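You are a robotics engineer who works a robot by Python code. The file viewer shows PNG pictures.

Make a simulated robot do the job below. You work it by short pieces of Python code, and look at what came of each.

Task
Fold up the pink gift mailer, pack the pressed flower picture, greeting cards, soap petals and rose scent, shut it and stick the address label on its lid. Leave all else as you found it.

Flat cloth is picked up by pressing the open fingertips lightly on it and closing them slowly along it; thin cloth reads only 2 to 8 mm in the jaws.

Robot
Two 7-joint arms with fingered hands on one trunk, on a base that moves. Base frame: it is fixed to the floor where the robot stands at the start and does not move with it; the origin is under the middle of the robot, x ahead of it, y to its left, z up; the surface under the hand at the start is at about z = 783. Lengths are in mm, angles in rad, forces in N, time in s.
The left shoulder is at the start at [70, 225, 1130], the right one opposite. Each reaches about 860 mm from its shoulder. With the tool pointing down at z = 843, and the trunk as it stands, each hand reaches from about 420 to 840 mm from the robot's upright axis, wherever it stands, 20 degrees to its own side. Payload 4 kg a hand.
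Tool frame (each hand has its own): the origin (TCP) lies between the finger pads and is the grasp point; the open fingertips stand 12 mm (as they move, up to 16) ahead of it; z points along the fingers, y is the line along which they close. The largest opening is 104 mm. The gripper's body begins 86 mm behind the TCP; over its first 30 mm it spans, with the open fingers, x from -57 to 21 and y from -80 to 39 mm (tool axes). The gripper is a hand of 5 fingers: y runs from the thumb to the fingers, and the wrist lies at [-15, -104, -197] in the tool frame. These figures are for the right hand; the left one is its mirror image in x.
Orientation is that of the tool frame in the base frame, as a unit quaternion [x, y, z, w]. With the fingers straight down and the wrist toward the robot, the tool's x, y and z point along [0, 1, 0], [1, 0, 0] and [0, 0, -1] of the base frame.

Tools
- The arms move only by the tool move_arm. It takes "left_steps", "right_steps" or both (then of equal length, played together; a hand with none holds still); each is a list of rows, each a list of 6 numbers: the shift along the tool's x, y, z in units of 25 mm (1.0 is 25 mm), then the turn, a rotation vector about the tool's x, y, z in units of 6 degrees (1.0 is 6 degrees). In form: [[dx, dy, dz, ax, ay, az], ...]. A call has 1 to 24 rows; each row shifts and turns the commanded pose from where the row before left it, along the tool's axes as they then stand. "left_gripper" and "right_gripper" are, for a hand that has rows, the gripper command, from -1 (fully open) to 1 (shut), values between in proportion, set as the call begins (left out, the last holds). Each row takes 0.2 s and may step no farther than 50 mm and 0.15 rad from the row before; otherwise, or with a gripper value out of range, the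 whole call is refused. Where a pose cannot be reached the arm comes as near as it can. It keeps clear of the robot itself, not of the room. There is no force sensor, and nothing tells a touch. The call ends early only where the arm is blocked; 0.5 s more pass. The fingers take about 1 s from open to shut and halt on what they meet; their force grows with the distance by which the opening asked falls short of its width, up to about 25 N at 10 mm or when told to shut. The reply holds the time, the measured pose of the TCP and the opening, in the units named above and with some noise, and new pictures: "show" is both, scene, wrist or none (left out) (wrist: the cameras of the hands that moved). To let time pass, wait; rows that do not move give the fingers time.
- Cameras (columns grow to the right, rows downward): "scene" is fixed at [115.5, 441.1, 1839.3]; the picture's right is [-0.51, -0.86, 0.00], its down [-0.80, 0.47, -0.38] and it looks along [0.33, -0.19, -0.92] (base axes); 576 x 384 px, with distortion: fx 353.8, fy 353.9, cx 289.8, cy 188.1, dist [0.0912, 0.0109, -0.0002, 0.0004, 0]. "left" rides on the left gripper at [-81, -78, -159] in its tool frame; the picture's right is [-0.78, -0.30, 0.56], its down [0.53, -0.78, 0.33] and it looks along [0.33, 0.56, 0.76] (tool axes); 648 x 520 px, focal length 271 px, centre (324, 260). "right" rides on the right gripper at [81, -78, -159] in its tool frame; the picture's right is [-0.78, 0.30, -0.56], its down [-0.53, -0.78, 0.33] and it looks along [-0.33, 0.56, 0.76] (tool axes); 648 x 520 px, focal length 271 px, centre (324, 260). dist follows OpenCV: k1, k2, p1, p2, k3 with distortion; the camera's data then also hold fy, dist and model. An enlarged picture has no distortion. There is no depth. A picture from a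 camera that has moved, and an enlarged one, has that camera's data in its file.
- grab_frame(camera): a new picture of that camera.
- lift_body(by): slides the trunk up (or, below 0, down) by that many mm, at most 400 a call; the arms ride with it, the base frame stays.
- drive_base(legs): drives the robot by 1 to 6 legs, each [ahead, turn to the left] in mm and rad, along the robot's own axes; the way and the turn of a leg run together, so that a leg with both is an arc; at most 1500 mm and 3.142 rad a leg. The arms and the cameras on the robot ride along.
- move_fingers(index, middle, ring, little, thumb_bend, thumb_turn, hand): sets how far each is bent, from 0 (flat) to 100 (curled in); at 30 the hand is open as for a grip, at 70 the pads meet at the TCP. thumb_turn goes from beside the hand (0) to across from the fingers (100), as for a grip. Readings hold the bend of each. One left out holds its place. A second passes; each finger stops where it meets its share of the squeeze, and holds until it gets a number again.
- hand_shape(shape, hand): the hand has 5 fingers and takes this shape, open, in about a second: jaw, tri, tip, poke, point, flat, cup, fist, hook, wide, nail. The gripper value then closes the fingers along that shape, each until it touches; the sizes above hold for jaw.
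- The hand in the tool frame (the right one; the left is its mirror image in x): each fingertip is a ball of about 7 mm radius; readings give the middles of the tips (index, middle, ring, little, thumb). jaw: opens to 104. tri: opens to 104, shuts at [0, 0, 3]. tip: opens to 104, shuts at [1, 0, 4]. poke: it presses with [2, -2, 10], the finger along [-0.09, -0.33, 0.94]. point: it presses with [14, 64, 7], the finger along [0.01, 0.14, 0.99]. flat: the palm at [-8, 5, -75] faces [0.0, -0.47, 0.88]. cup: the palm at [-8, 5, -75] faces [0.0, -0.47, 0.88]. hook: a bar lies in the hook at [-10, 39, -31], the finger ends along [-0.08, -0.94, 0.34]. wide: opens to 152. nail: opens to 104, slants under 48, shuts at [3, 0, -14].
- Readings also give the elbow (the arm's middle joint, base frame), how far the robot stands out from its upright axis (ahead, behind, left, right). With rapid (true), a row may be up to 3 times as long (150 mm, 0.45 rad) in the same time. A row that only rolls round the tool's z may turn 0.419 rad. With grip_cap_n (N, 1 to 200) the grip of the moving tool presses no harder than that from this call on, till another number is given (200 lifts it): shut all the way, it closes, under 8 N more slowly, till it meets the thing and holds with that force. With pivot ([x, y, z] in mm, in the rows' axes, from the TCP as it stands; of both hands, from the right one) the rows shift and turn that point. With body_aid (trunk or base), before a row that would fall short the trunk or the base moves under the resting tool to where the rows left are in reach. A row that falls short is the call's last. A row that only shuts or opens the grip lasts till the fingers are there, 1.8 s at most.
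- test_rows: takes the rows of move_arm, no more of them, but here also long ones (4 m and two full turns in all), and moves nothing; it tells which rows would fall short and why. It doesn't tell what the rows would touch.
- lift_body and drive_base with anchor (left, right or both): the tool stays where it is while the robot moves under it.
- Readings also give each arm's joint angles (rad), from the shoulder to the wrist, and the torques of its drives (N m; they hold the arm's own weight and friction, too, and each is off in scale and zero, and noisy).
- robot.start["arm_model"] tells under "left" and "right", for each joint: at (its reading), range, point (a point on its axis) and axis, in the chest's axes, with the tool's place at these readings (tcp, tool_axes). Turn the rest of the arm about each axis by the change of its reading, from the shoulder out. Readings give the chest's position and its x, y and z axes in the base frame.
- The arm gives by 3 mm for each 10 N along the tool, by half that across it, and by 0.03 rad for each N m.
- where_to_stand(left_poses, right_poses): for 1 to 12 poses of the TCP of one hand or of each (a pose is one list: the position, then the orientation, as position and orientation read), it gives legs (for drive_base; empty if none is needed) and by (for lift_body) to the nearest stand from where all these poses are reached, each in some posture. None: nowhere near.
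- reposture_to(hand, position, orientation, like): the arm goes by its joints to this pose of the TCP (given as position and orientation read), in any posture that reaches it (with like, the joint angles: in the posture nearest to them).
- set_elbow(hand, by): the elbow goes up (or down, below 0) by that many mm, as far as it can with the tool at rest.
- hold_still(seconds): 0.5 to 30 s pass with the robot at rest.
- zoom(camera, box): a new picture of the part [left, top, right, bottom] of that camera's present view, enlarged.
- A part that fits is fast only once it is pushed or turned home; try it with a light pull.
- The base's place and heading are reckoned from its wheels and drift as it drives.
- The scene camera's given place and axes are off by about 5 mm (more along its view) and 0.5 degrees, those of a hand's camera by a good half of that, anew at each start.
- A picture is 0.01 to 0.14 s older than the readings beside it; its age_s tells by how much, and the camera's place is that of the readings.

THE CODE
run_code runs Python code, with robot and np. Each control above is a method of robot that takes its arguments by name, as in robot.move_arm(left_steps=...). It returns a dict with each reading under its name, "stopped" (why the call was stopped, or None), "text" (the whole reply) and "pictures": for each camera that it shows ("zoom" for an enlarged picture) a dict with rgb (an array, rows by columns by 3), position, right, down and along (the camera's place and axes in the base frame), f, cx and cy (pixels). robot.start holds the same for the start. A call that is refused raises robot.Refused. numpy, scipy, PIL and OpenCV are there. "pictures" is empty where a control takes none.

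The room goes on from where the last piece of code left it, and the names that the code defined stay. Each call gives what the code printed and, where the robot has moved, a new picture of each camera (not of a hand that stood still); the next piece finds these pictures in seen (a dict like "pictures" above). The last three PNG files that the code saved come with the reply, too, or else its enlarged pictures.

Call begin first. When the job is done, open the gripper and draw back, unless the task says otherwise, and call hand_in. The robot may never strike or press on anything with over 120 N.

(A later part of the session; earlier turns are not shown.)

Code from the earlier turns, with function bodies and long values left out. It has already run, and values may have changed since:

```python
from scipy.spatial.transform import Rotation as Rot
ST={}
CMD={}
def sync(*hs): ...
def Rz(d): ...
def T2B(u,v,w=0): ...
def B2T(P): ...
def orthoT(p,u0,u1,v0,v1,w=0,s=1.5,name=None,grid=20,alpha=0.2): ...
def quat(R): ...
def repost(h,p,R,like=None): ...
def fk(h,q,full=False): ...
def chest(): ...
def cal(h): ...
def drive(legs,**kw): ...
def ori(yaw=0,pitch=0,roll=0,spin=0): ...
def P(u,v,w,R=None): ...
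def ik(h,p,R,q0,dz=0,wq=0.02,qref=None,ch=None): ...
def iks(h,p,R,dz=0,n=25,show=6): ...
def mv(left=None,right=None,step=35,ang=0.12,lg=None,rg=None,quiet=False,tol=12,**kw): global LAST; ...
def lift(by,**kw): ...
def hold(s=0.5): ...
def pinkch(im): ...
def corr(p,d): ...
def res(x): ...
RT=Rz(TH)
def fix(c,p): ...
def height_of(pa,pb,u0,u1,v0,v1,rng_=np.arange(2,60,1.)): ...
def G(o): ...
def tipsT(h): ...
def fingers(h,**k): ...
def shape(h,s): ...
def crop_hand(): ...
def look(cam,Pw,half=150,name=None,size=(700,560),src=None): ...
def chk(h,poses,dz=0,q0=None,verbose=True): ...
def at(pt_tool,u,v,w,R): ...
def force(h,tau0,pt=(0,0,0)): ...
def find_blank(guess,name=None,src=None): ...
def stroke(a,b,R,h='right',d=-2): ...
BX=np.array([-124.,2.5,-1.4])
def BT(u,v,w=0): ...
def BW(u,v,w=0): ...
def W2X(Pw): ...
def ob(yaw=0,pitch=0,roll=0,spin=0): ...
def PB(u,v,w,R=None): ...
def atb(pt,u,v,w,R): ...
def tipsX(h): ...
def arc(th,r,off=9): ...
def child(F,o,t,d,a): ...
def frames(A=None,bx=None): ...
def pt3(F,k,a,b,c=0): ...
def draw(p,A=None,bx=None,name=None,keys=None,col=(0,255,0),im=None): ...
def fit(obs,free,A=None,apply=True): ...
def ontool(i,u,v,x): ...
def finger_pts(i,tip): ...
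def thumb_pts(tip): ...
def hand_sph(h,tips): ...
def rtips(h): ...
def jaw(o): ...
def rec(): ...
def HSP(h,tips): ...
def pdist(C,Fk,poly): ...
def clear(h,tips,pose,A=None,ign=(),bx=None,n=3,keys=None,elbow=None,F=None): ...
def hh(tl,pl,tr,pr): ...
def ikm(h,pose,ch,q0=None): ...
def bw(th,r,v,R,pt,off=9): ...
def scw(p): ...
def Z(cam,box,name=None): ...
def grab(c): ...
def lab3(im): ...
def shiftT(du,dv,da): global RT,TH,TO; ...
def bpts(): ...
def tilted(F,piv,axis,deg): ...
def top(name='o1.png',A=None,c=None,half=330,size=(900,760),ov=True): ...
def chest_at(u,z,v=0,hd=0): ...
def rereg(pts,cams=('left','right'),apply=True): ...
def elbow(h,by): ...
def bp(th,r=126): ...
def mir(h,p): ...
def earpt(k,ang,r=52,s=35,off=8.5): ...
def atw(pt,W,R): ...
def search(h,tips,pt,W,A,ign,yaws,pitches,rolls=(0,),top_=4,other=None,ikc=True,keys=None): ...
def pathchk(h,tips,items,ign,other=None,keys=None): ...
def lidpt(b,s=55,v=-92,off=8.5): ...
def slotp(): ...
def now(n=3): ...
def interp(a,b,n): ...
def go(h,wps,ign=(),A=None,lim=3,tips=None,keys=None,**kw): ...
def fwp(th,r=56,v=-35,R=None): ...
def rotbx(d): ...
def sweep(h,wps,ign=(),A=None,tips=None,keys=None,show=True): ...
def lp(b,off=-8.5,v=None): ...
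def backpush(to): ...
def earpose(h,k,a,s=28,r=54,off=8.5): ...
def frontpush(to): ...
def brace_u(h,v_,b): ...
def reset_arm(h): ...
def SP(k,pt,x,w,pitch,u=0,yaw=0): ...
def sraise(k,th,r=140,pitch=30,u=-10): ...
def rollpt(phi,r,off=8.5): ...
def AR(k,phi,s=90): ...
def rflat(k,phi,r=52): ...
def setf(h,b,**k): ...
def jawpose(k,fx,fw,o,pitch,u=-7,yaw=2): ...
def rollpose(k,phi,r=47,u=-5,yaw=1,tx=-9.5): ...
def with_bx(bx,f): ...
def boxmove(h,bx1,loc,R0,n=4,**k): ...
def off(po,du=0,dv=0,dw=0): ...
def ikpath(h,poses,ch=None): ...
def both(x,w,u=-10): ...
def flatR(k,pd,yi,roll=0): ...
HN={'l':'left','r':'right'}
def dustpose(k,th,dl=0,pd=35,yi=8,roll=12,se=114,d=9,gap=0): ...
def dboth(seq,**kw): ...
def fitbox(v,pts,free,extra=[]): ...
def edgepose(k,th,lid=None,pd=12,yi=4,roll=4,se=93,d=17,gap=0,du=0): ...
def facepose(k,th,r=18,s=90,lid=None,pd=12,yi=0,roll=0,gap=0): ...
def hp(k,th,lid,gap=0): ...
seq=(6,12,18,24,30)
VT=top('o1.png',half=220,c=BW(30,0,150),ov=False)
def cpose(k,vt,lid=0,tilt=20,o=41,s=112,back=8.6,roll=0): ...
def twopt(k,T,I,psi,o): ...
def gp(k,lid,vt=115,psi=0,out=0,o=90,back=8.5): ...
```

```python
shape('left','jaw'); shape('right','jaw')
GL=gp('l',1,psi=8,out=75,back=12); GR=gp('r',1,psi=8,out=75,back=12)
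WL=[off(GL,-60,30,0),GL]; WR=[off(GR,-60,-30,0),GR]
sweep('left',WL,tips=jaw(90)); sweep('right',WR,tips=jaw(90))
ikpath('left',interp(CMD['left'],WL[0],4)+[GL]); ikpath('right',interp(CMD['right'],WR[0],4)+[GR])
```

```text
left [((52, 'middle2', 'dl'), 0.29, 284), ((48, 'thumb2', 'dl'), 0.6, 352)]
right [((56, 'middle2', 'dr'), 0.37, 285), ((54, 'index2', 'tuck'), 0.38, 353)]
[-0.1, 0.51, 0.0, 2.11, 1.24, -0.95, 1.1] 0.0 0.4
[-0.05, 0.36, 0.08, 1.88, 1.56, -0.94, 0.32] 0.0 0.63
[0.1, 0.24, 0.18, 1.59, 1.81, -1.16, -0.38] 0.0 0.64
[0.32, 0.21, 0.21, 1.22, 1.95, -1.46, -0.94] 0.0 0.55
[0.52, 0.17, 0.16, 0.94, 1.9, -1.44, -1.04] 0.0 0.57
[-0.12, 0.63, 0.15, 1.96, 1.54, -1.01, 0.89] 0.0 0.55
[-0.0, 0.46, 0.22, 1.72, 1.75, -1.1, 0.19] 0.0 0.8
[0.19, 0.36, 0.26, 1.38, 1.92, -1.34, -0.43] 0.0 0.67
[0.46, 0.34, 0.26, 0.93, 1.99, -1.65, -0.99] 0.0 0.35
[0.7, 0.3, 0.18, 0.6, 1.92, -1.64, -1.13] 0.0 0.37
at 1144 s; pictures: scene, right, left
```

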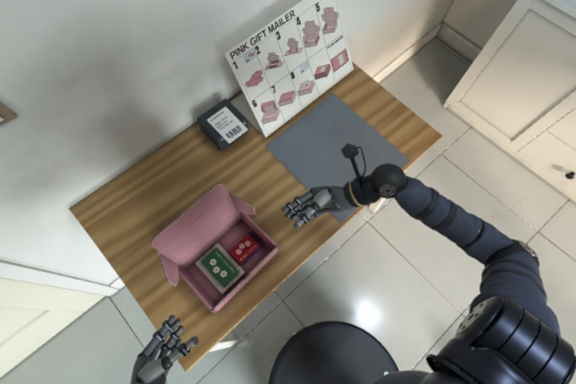

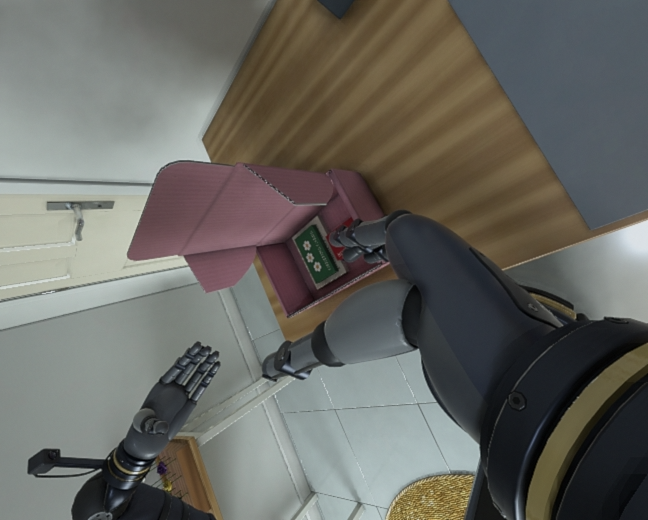

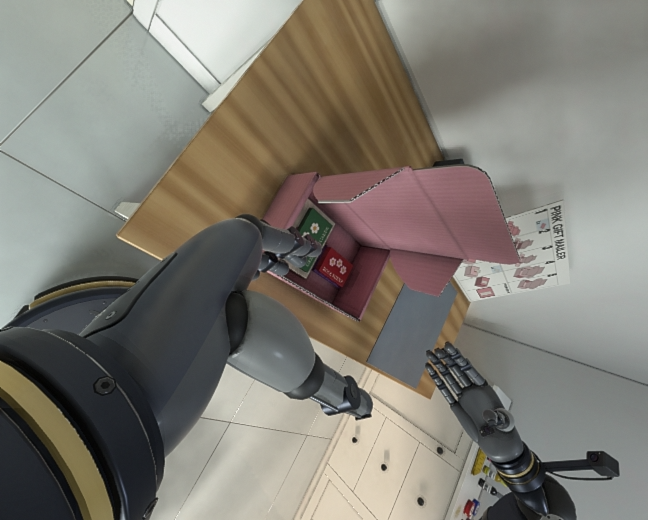

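```python
lift(-60,anchor='both')
mv(left=WL,right=WR,lg=G(90),rg=G(90),step=25,ang=0.1); hold(0.5); sync()
mv(left=gp('l',1,psi=8,out=28,back=13),right=gp('r',1,psi=8,out=28,back=13),step=10); hold(0.5)
print(tipsX('left').round().tolist(),tipsX('right').round().tolist())
VT=top('o1.png',half=230,c=BW(30,0,180))
look('right',BW(50,100,220),120,'o2.png'); look('left',BW(50,-100,220),120,'o3.png');
```

```text
chest [-194.9, 382.9, 1233.6] None
left T [  5.  203.9 229.6] err [0.6 2.8 0.9] ang 0.4 open 89.1 q [0.5, 0.24, 0.08, 1.15, 1.97, -1.33, -0.87]
right T [  26.8 -157.4  229.2] err [1.1 0.9 0.5] ang 0.4 open 89.6 q [0.64, 0.32, 0.16, 0.87, 1.98, -1.55, -0.94]
left T [  5.9 153.7 228.5] err [-1.6 -0.7  0.1] ang 0.2 open 89.1 q [0.48, 0.19, -0.01, 1.22, 1.96, -1.22, -0.86]
right T [  24.3 -112.4  226.9] err [ 1.1 -1.  -1.5] ang 0.2 open 89.6 q [0.58, 0.25, 0.14, 1.01, 1.94, -1.46, -0.88]
[[92.0, 116.0, 270.0], [105.0, 119.0, 260.0], [118.0, 125.0, 252.0], [130.0, 143.0, 246.0], [31.0, 142.0, 187.0]] [[94.0, -118.0, 268.0], [107.0, -120.0, 258.0], [121.0, -126.0, 251.0], [131.0, -143.0, 243.0], [35.0, -144.0, 187.0]]
at 1154 s; pictures: scene, right, left, o1.png, o2.png, o3.png
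```

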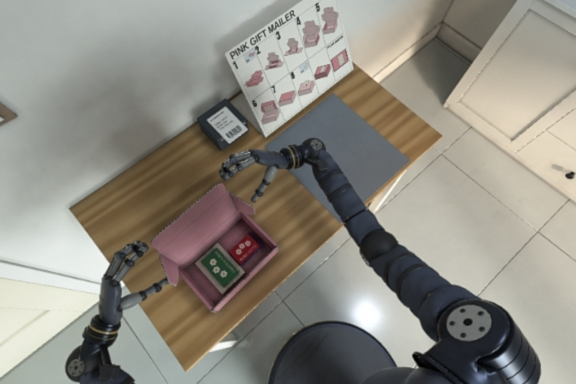

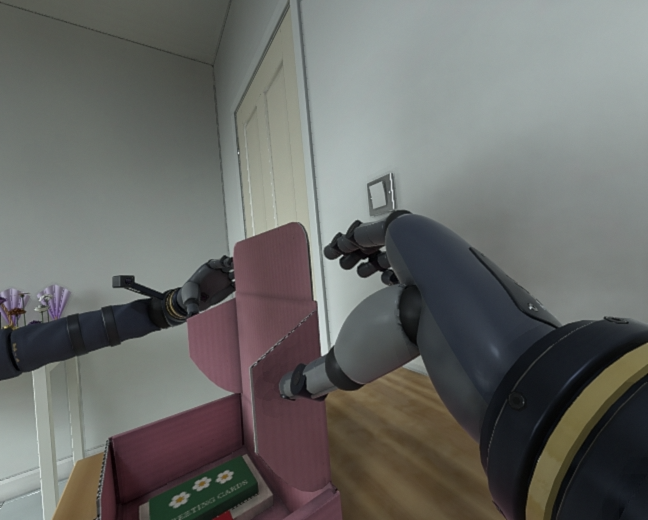

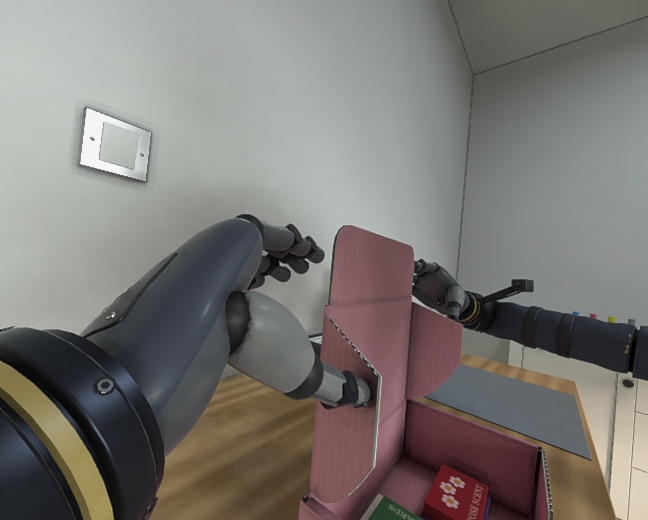

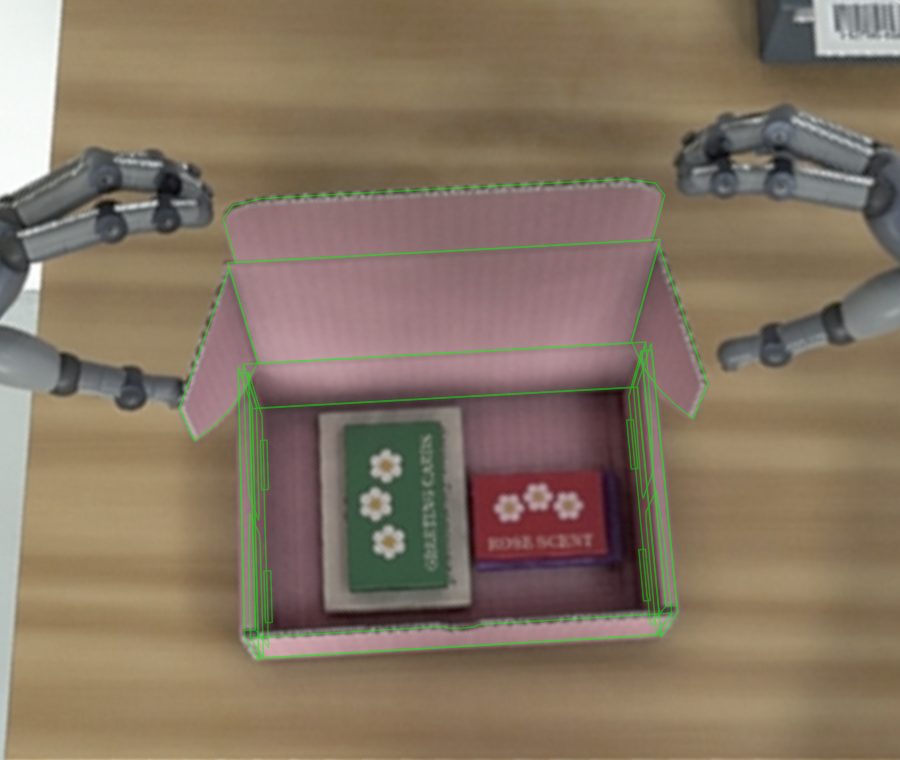

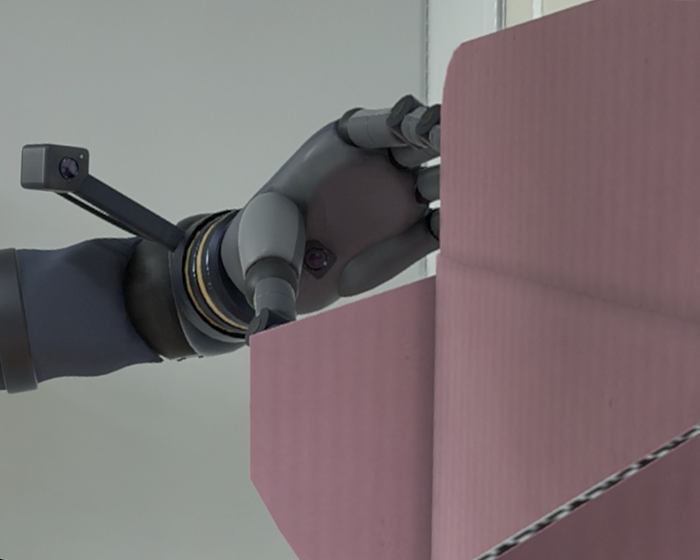

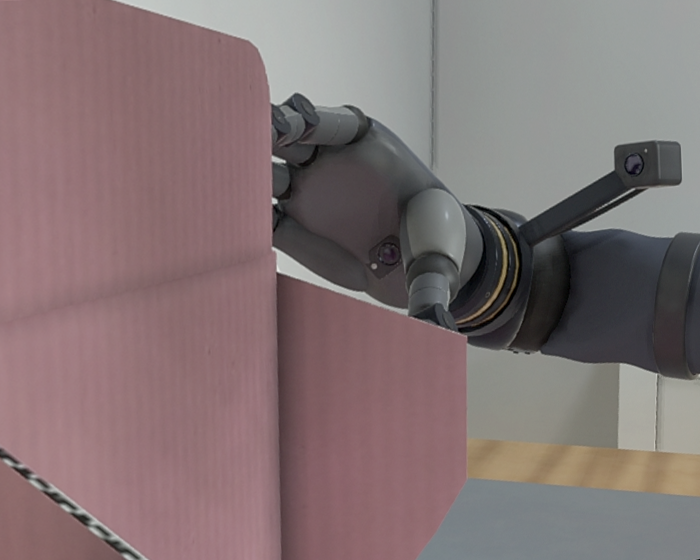

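```python
mv(left=[gp('l',1,psi=8,out=o,back=12) for o in (12,-2)],right=[gp('r',1,psi=8,out=o,back=12) for o in (12,-2)],step=5); hold(0.5)
print(tipsX('left')[[0,4]].round().tolist(),tipsX('right')[[0,4]].round().tolist())
top('o2.png',A={'dl':92,'dr':92},half=200,c=BW(30,0,150))
seq=(5,10,15,20)
mv(left=[gp('l',a,psi=8,out=-2,back=9) for a in seq],right=[gp('r',a,psi=8,out=-2,back=9) for a in seq],step=5); hold(0.5)
top('o1.png',A={'dl':92,'dr':92,'lid':20},half=200,c=BW(0,0,120))
look('right',BW(30,0,110),170,'o3.png');
```

```text
left T [  9.  121.6 227.9] err [ 0.1 -2.7 -0.8] ang 0.3 open 90.8 q [0.48, 0.21, -0.13, 1.23, 2.03, -1.12, -0.89]
right T [ 21.  -82.1 228.3] err [-0.1 -0.7 -0.4] ang 0.4 open 89.6 q [0.56, 0.21, 0.12, 1.07, 1.92, -1.4, -0.87]
[[90.0, 86.0, 268.0], [34.0, 108.0, 190.0]] [[93.0, -88.0, 270.0], [33.0, -113.0, 187.0]]
left T [-39.5 119.5 217.3] err [ 0.6 -1.7  0.7] ang 0.4 open 86.5 q [0.36, 0.21, -0.12, 1.33, 2.15, -1.21, -1.29]
right T [-28.3 -86.1 216.8] err [-0.3 -2.   0.2] ang 0.3 open 88.7 q [0.43, 0.22, 0.12, 1.18, 2.06, -1.5, -1.23]
at 1160 s; pictures: scene, right, left, o2.png, o1.png, o3.png
```

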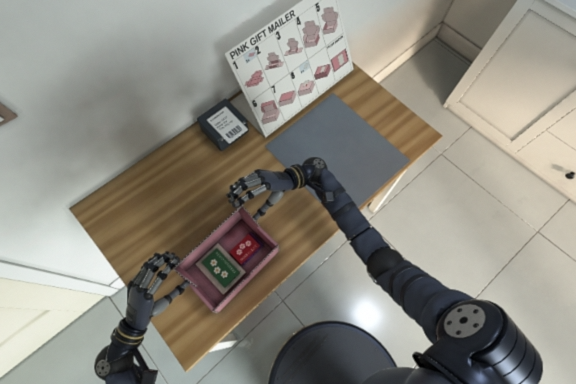

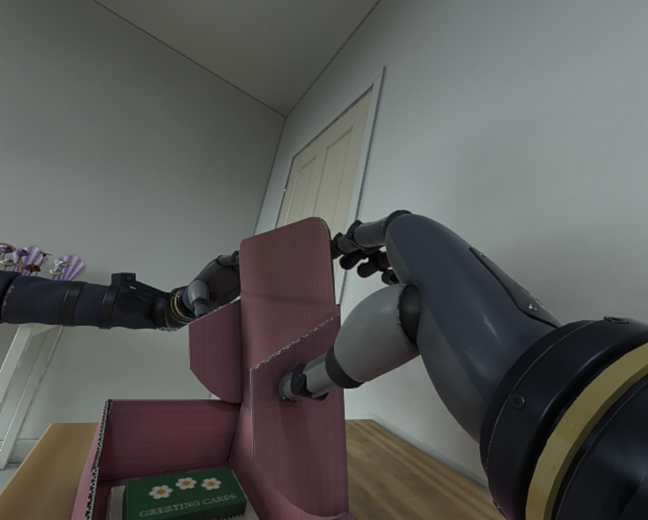

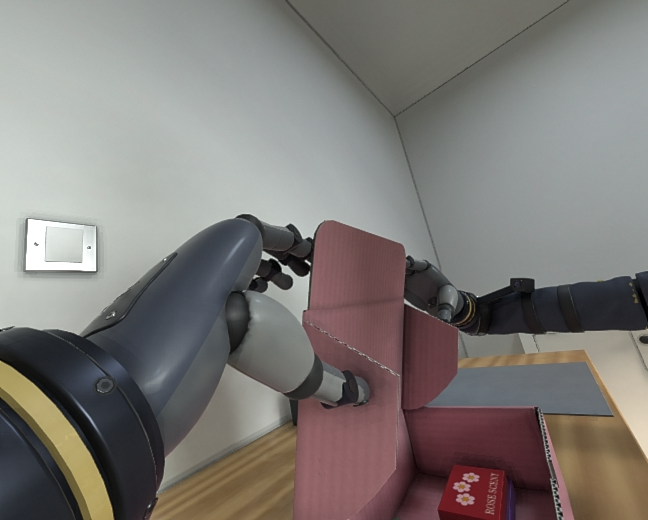

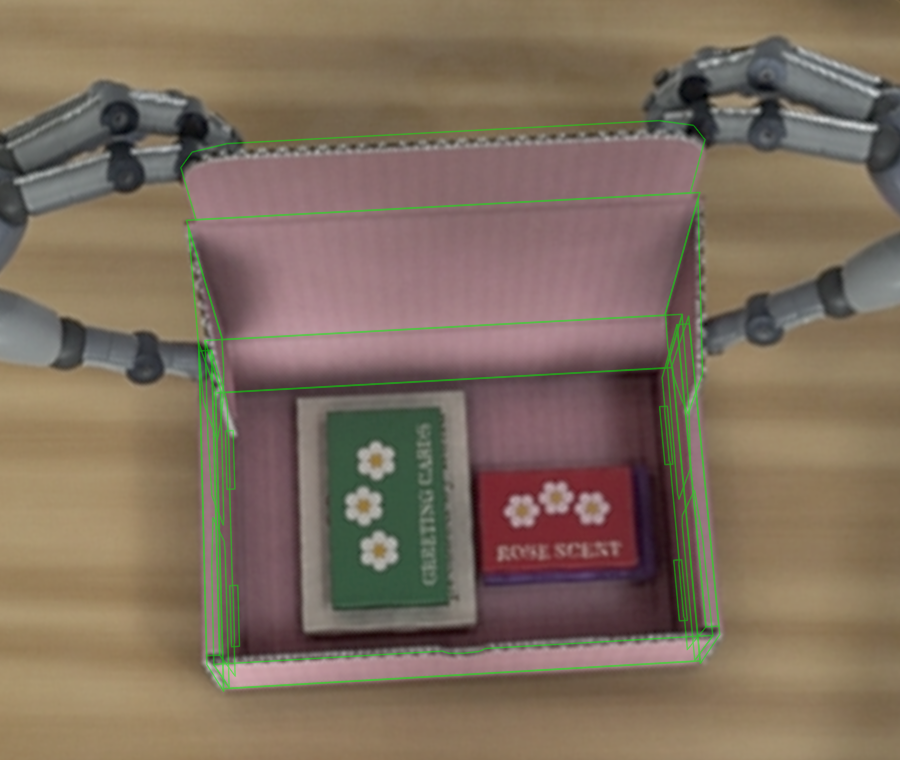

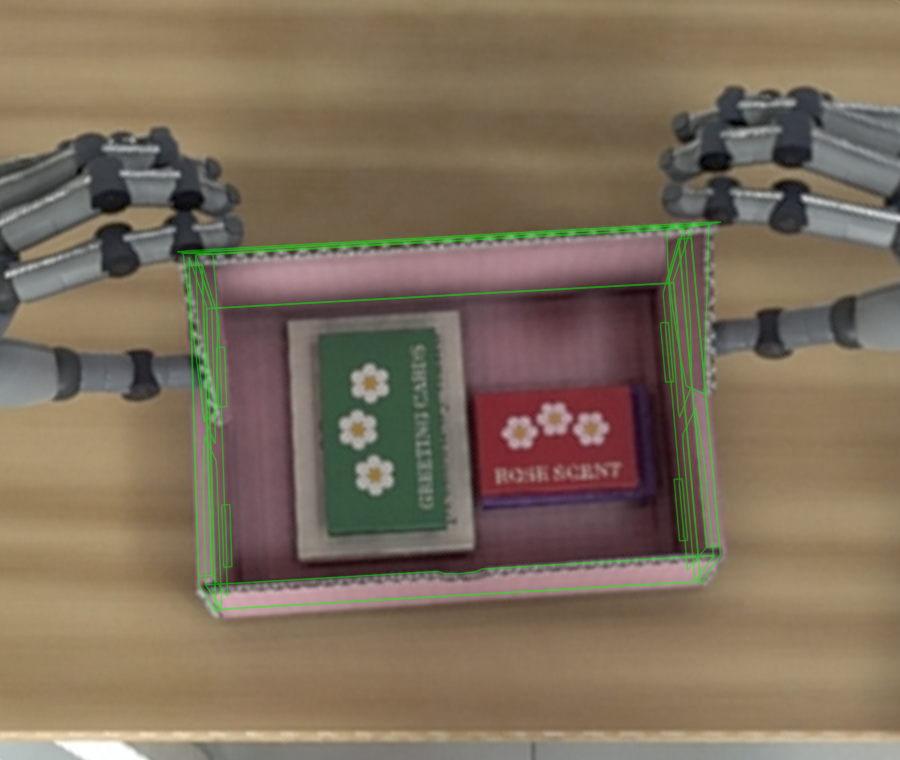

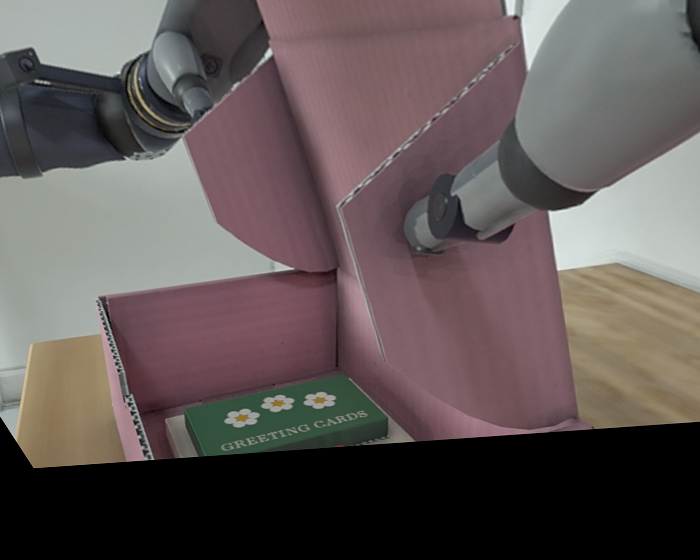

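```python
seq=(22,26,32,38)
mv(left=[gp('l',a,psi=10,out=0,back=9) for a in seq],right=[gp('r',a,psi=10,out=-4,back=9) for a in seq],step=5); hold(0.5)
top('o1.png',A={'dl':92,'dr':92,'lid':38},half=200,c=BW(0,0,120))
look('right',BW(20,60,100),150,'o2.png'); look('left',BW(20,-60,100),150,'o3.png');
```

```text
left T [-81.  119.4 191.7] err [-1.3 -1.5  1.1] ang 0.2 open 86.5 q [0.27, 0.21, -0.1, 1.35, 2.22, -1.34, -1.68]
right T [-68.2 -86.  190.8] err [-0.7 -1.5  0.2] ang 0.3 open 89.6 q [0.33, 0.21, 0.13, 1.21, 2.14, -1.61, -1.6]
at 1164 s; pictures: scene, right, left, o1.png, o2.png, o3.png
```

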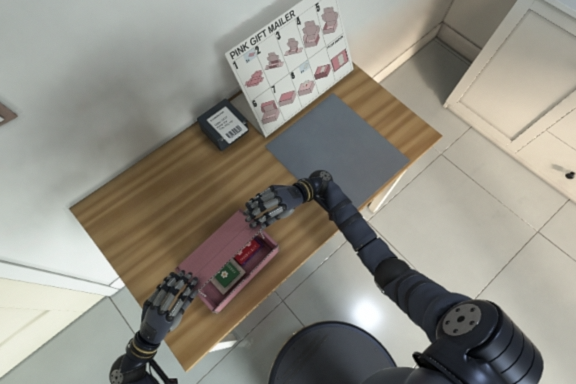

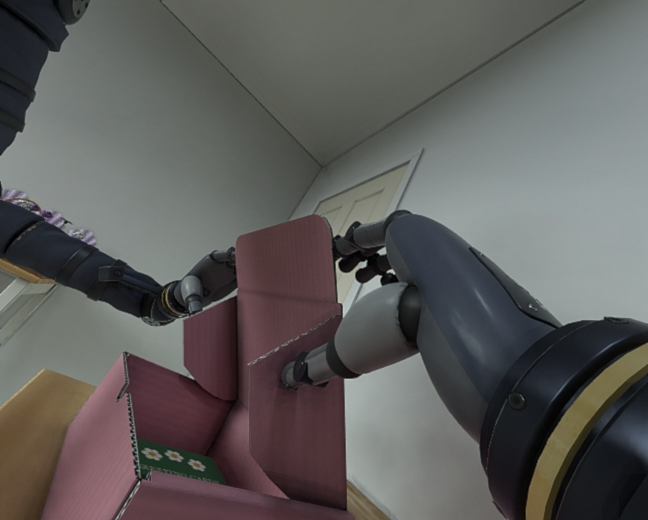

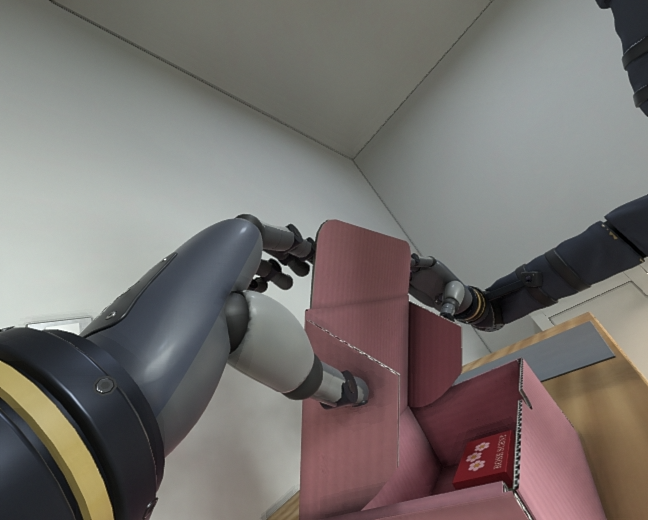

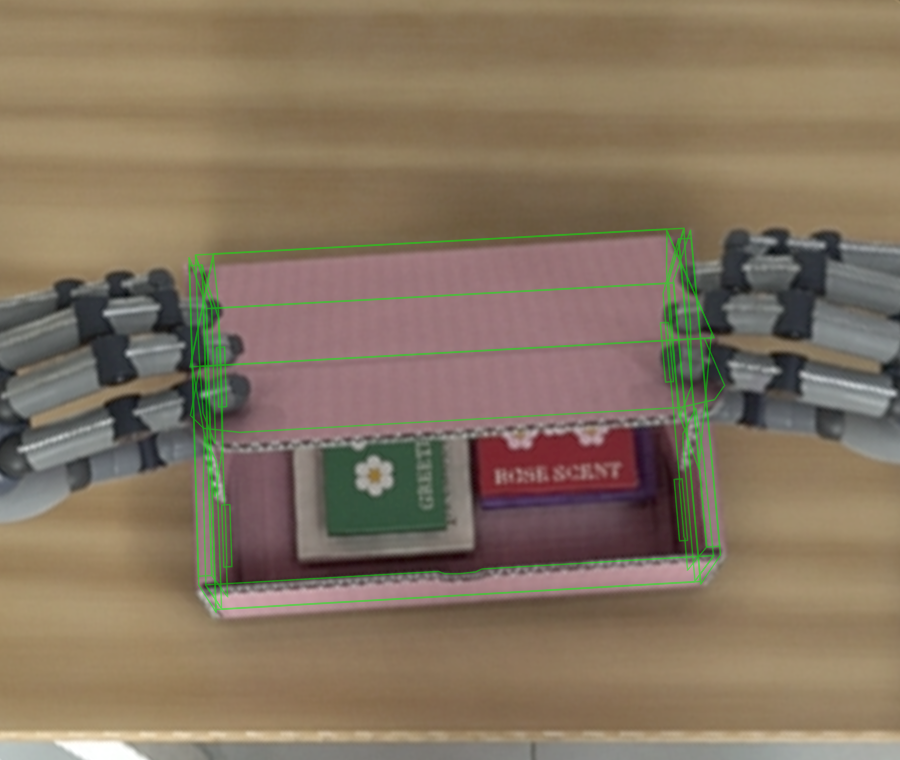

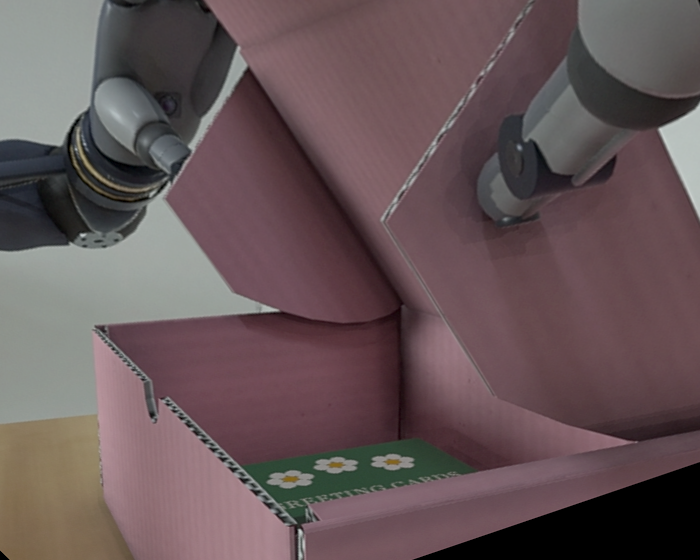

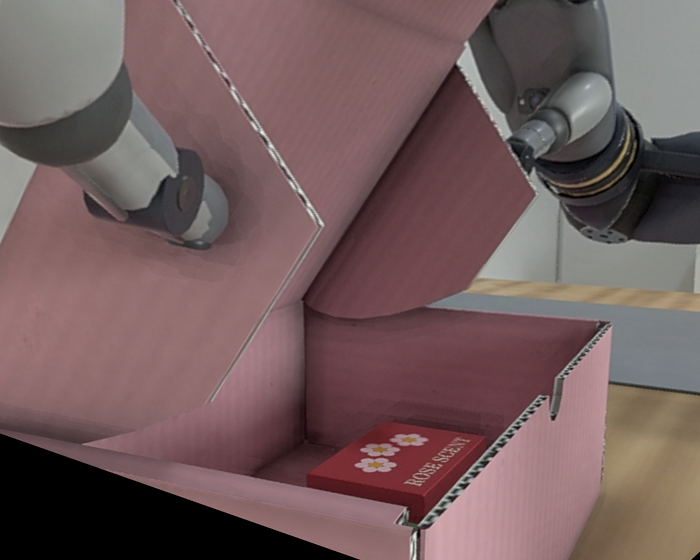

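```python
seq=(44,50,56)
WL=[gp('l',a,psi=13,out=2,back=9) for a in seq]; WR=[gp('r',a,psi=13,out=-1,back=9) for a in seq]
ikpath('left',WL); ikpath('right',WR)
print(clear('left',jaw(90),WL[-1],{'lid':56,'dl':90,'dr':90},ign=[('thumb2','dl'),('index','tuck')],n=4))
mv(left=WL,right=WR,step=5); hold(0.5)
top('o1.png',A={'dl':92,'dr':92,'lid':56},half=200,c=BW(0,0,120))
look('right',BW(0,60,100),150,'o2.png'); look('left',BW(0,-60,100),150,'o3.png');
```

```text
[0.22, 0.19, -0.07, 1.36, 2.22, -1.38, -1.83] 0.0 0.59
[0.21, 0.17, -0.06, 1.32, 2.22, -1.46, -1.96] 0.0 0.55
[0.21, 0.17, -0.06, 1.27, 2.22, -1.53, -2.09] 0.0 0.47
[0.29, 0.19, 0.16, 1.22, 2.15, -1.64, -1.73] 0.0 0.36
[0.29, 0.19, 0.16, 1.18, 2.15, -1.72, -1.86] 0.0 0.29
[0.29, 0.18, 0.16, 1.13, 2.15, -1.79, -2.0] 0.0 0.22
[(15, 'middle2', 'tuck'), (16, 'thumb2', 's1l'), (16, 'thumb2', 'sl'), (17, 'thumb2', 's2l')]
left T [-110.5  120.2  152.9] err [-1.2 -1.1 -0.7] ang 0.3 open 85.5 q [0.22, 0.2, -0.11, 1.27, 2.27, -1.5, -2.11]
right T [-97.4 -90.6 154.4] err [-0.5 -1.2  0.8] ang 0.3 open 88.5 q [0.28, 0.22, 0.11, 1.13, 2.2, -1.76, -2.02]
at 1168 s; pictures: scene, right, left, o1.png, o2.png, o3.png
```

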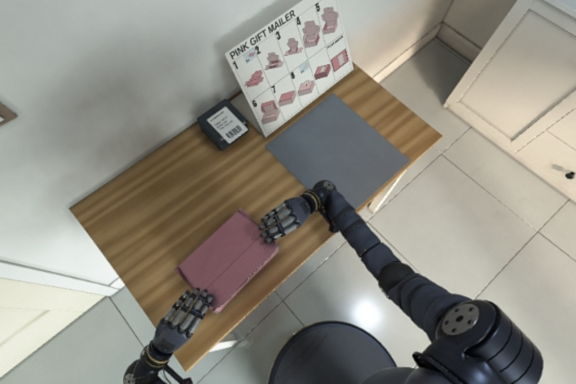

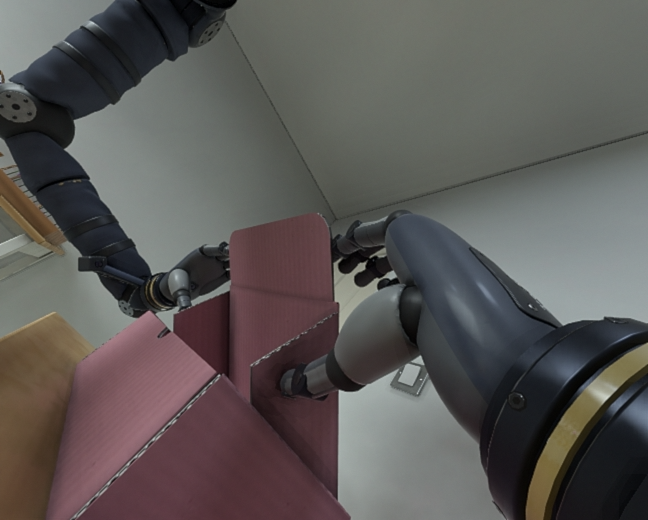

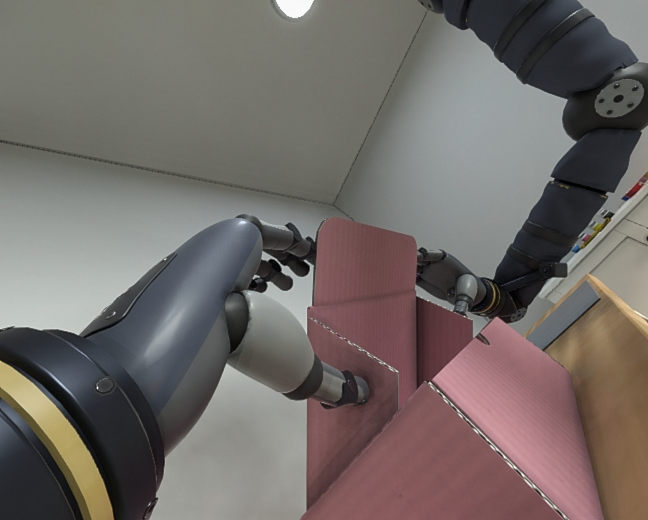

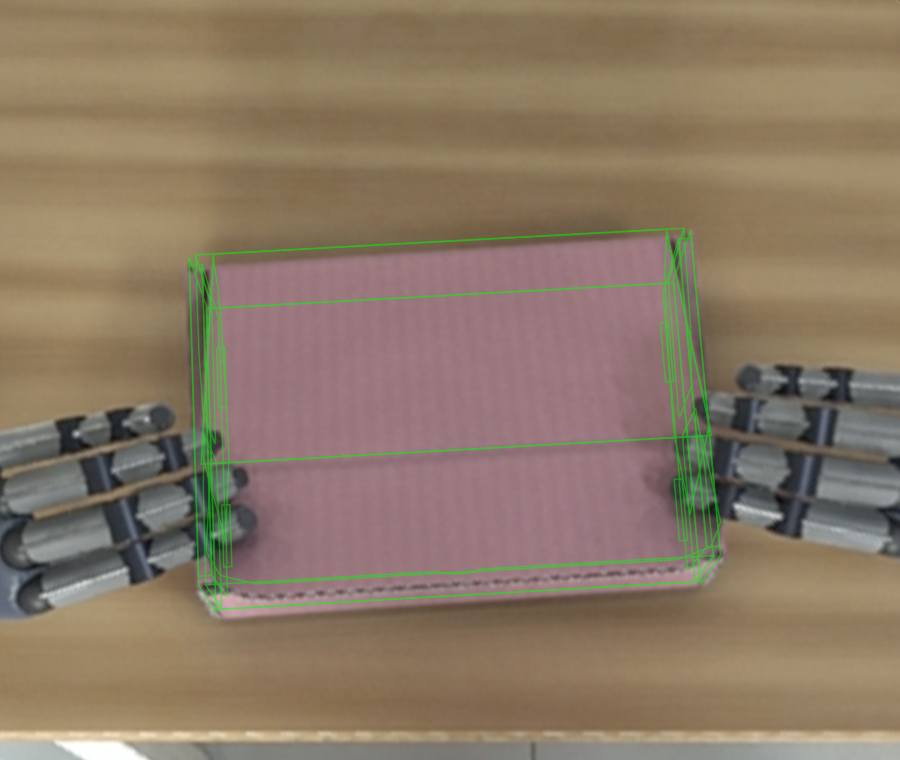

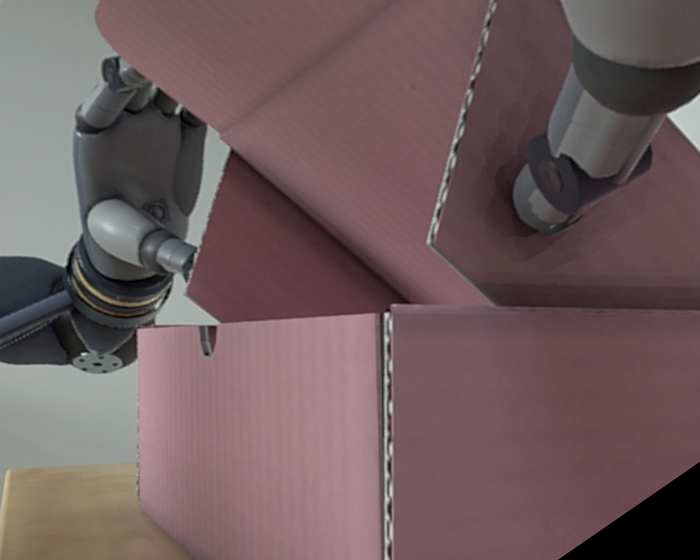

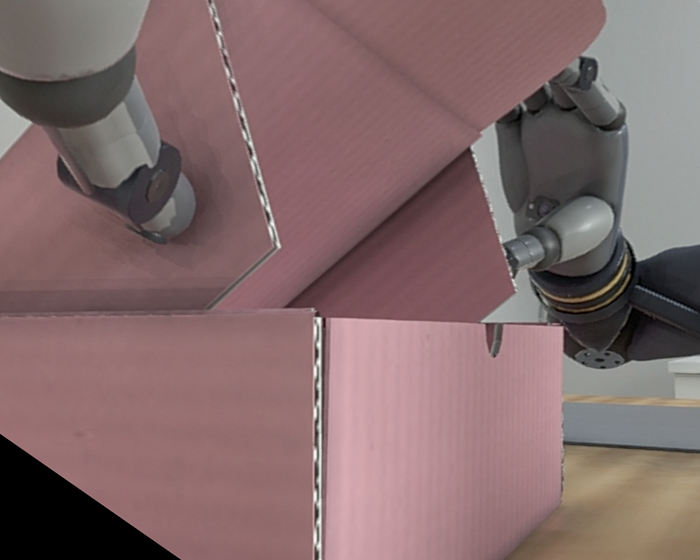

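```python
def gp2(k,lid,psi=13,vI=88,back=9):
    sg=1 if k=='l' else -1; F=frames({'lid':lid})
    I=pt3(F,'lid',193,sg*vI,-back); T=pt3(F,'lid',120,sg*(vI+56),40)
    p,R=twopt(k,T,I,psi,90); return atw(mir(HN[k],jaw(90)[0]),I,R)
mv(left=[gp2('l',56),gp2('l',61)],right=[gp2('r',56),gp2('r',61)],step=8); hold(4.0)
look('right',BW(0,60,100),150,'o2.png')
mv(left=[gp2('l',a) for a in (52,44,36)],right=[gp2('r',a) for a in (52,44,36)],step=8); hold(0.5)
top('o1.png',A={'dl':88,'dr':88,'lid':45},half=200,c=BW(0,0,120))
look('right',BW(0,60,120),170,'o3.png');
```

```text
left T [-120.9  131.1  149.1] err [-1.4 -1.4  0.8] ang 0.3 open 88.8 q [0.1, 0.33, -0.13, 1.59, 2.08, -1.26, -2.06]
right T [-105.3 -106.1  149.2] err [ 0.2 -1.4  0.9] ang 0.4 open 90.2 q [0.15, 0.31, 0.12, 1.44, 2.04, -1.58, -2.02]
left T [-77.6 135.2 201.5] err [-0.5  0.2  0. ] ang 0.5 open 89.6 q [0.29, 0.41, -0.21, 1.59, 2.04, -1.13, -1.46]
right T [ -62.8 -102.8  200.8] err [ 0.3 -0.5 -0.7] ang 0.1 open 89.9 q [0.32, 0.38, 0.04, 1.44, 2.01, -1.44, -1.45]
at 1176 s; pictures: scene, right, left, o2.png, o1.png, o3.png
```

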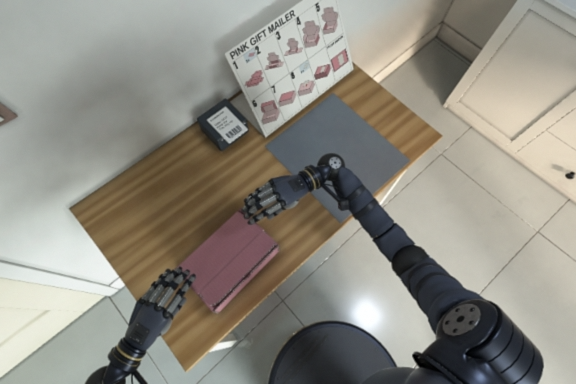

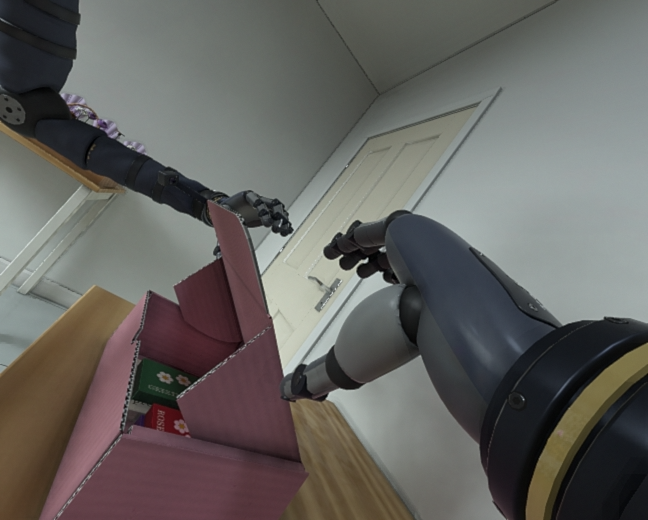

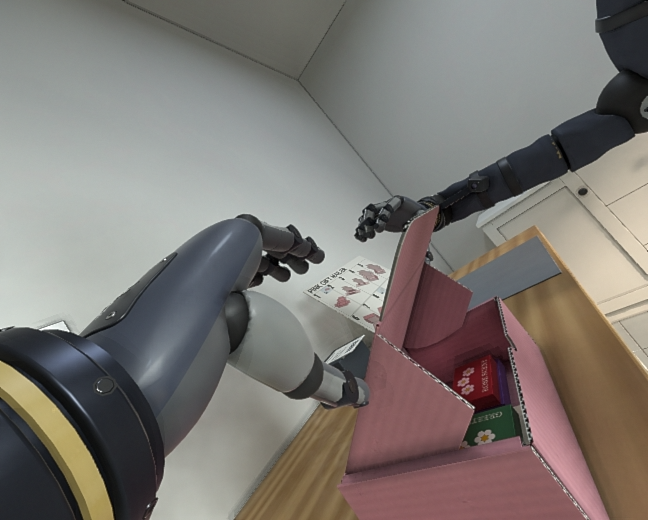

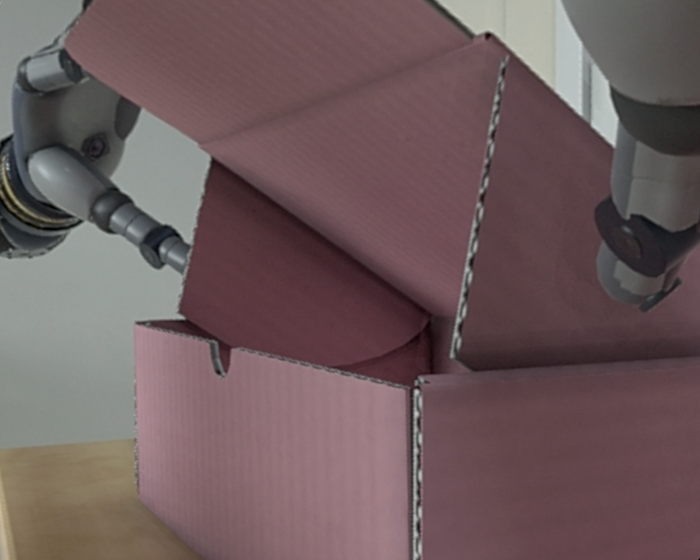

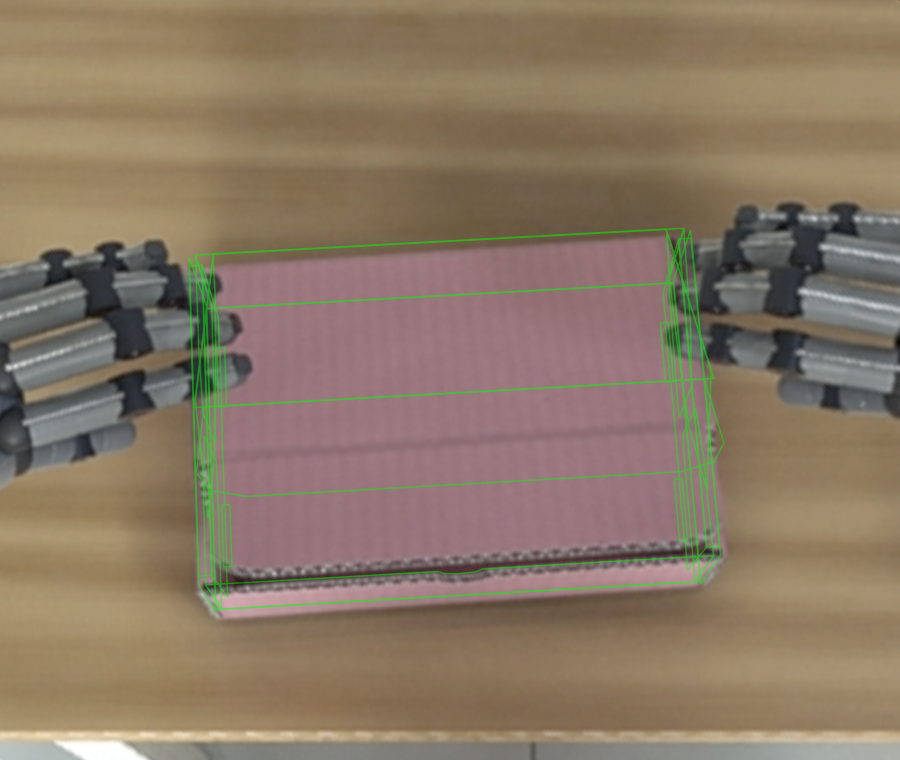

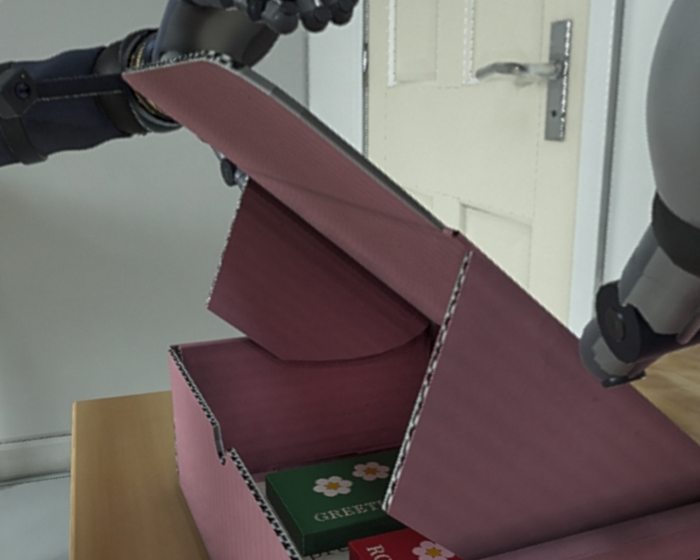

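```python
mv(left=gp('l',15,psi=15,out=95),right=gp('r',15,psi=15,out=95),step=20,ang=0.1); hold(0.5); sync()
VT=top('o1.png',half=200,c=BW(0,0,120),ov=False)
VR=look('right',BW(-10,0,130),190,'o2.png',size=(900,700)); VL=look('left',BW(-10,0,130),190,'o3.png',size=(900,700))
```

```text
left T [-36.1 216.1 221.9] err [-2.  -2.9  0.1] ang 0.4 open 89.7 q [0.33, 0.42, -0.09, 1.34, 2.29, -1.18, -1.26]
right T [  -8.7 -181.9  222. ] err [ 1.9 -1.4  0.2] ang 0.2 open 89.9 q [0.46, 0.41, 0.13, 1.08, 2.17, -1.49, -1.21]
at 1178 s; pictures: scene, right, left, o1.png, o2.png, o3.png
```

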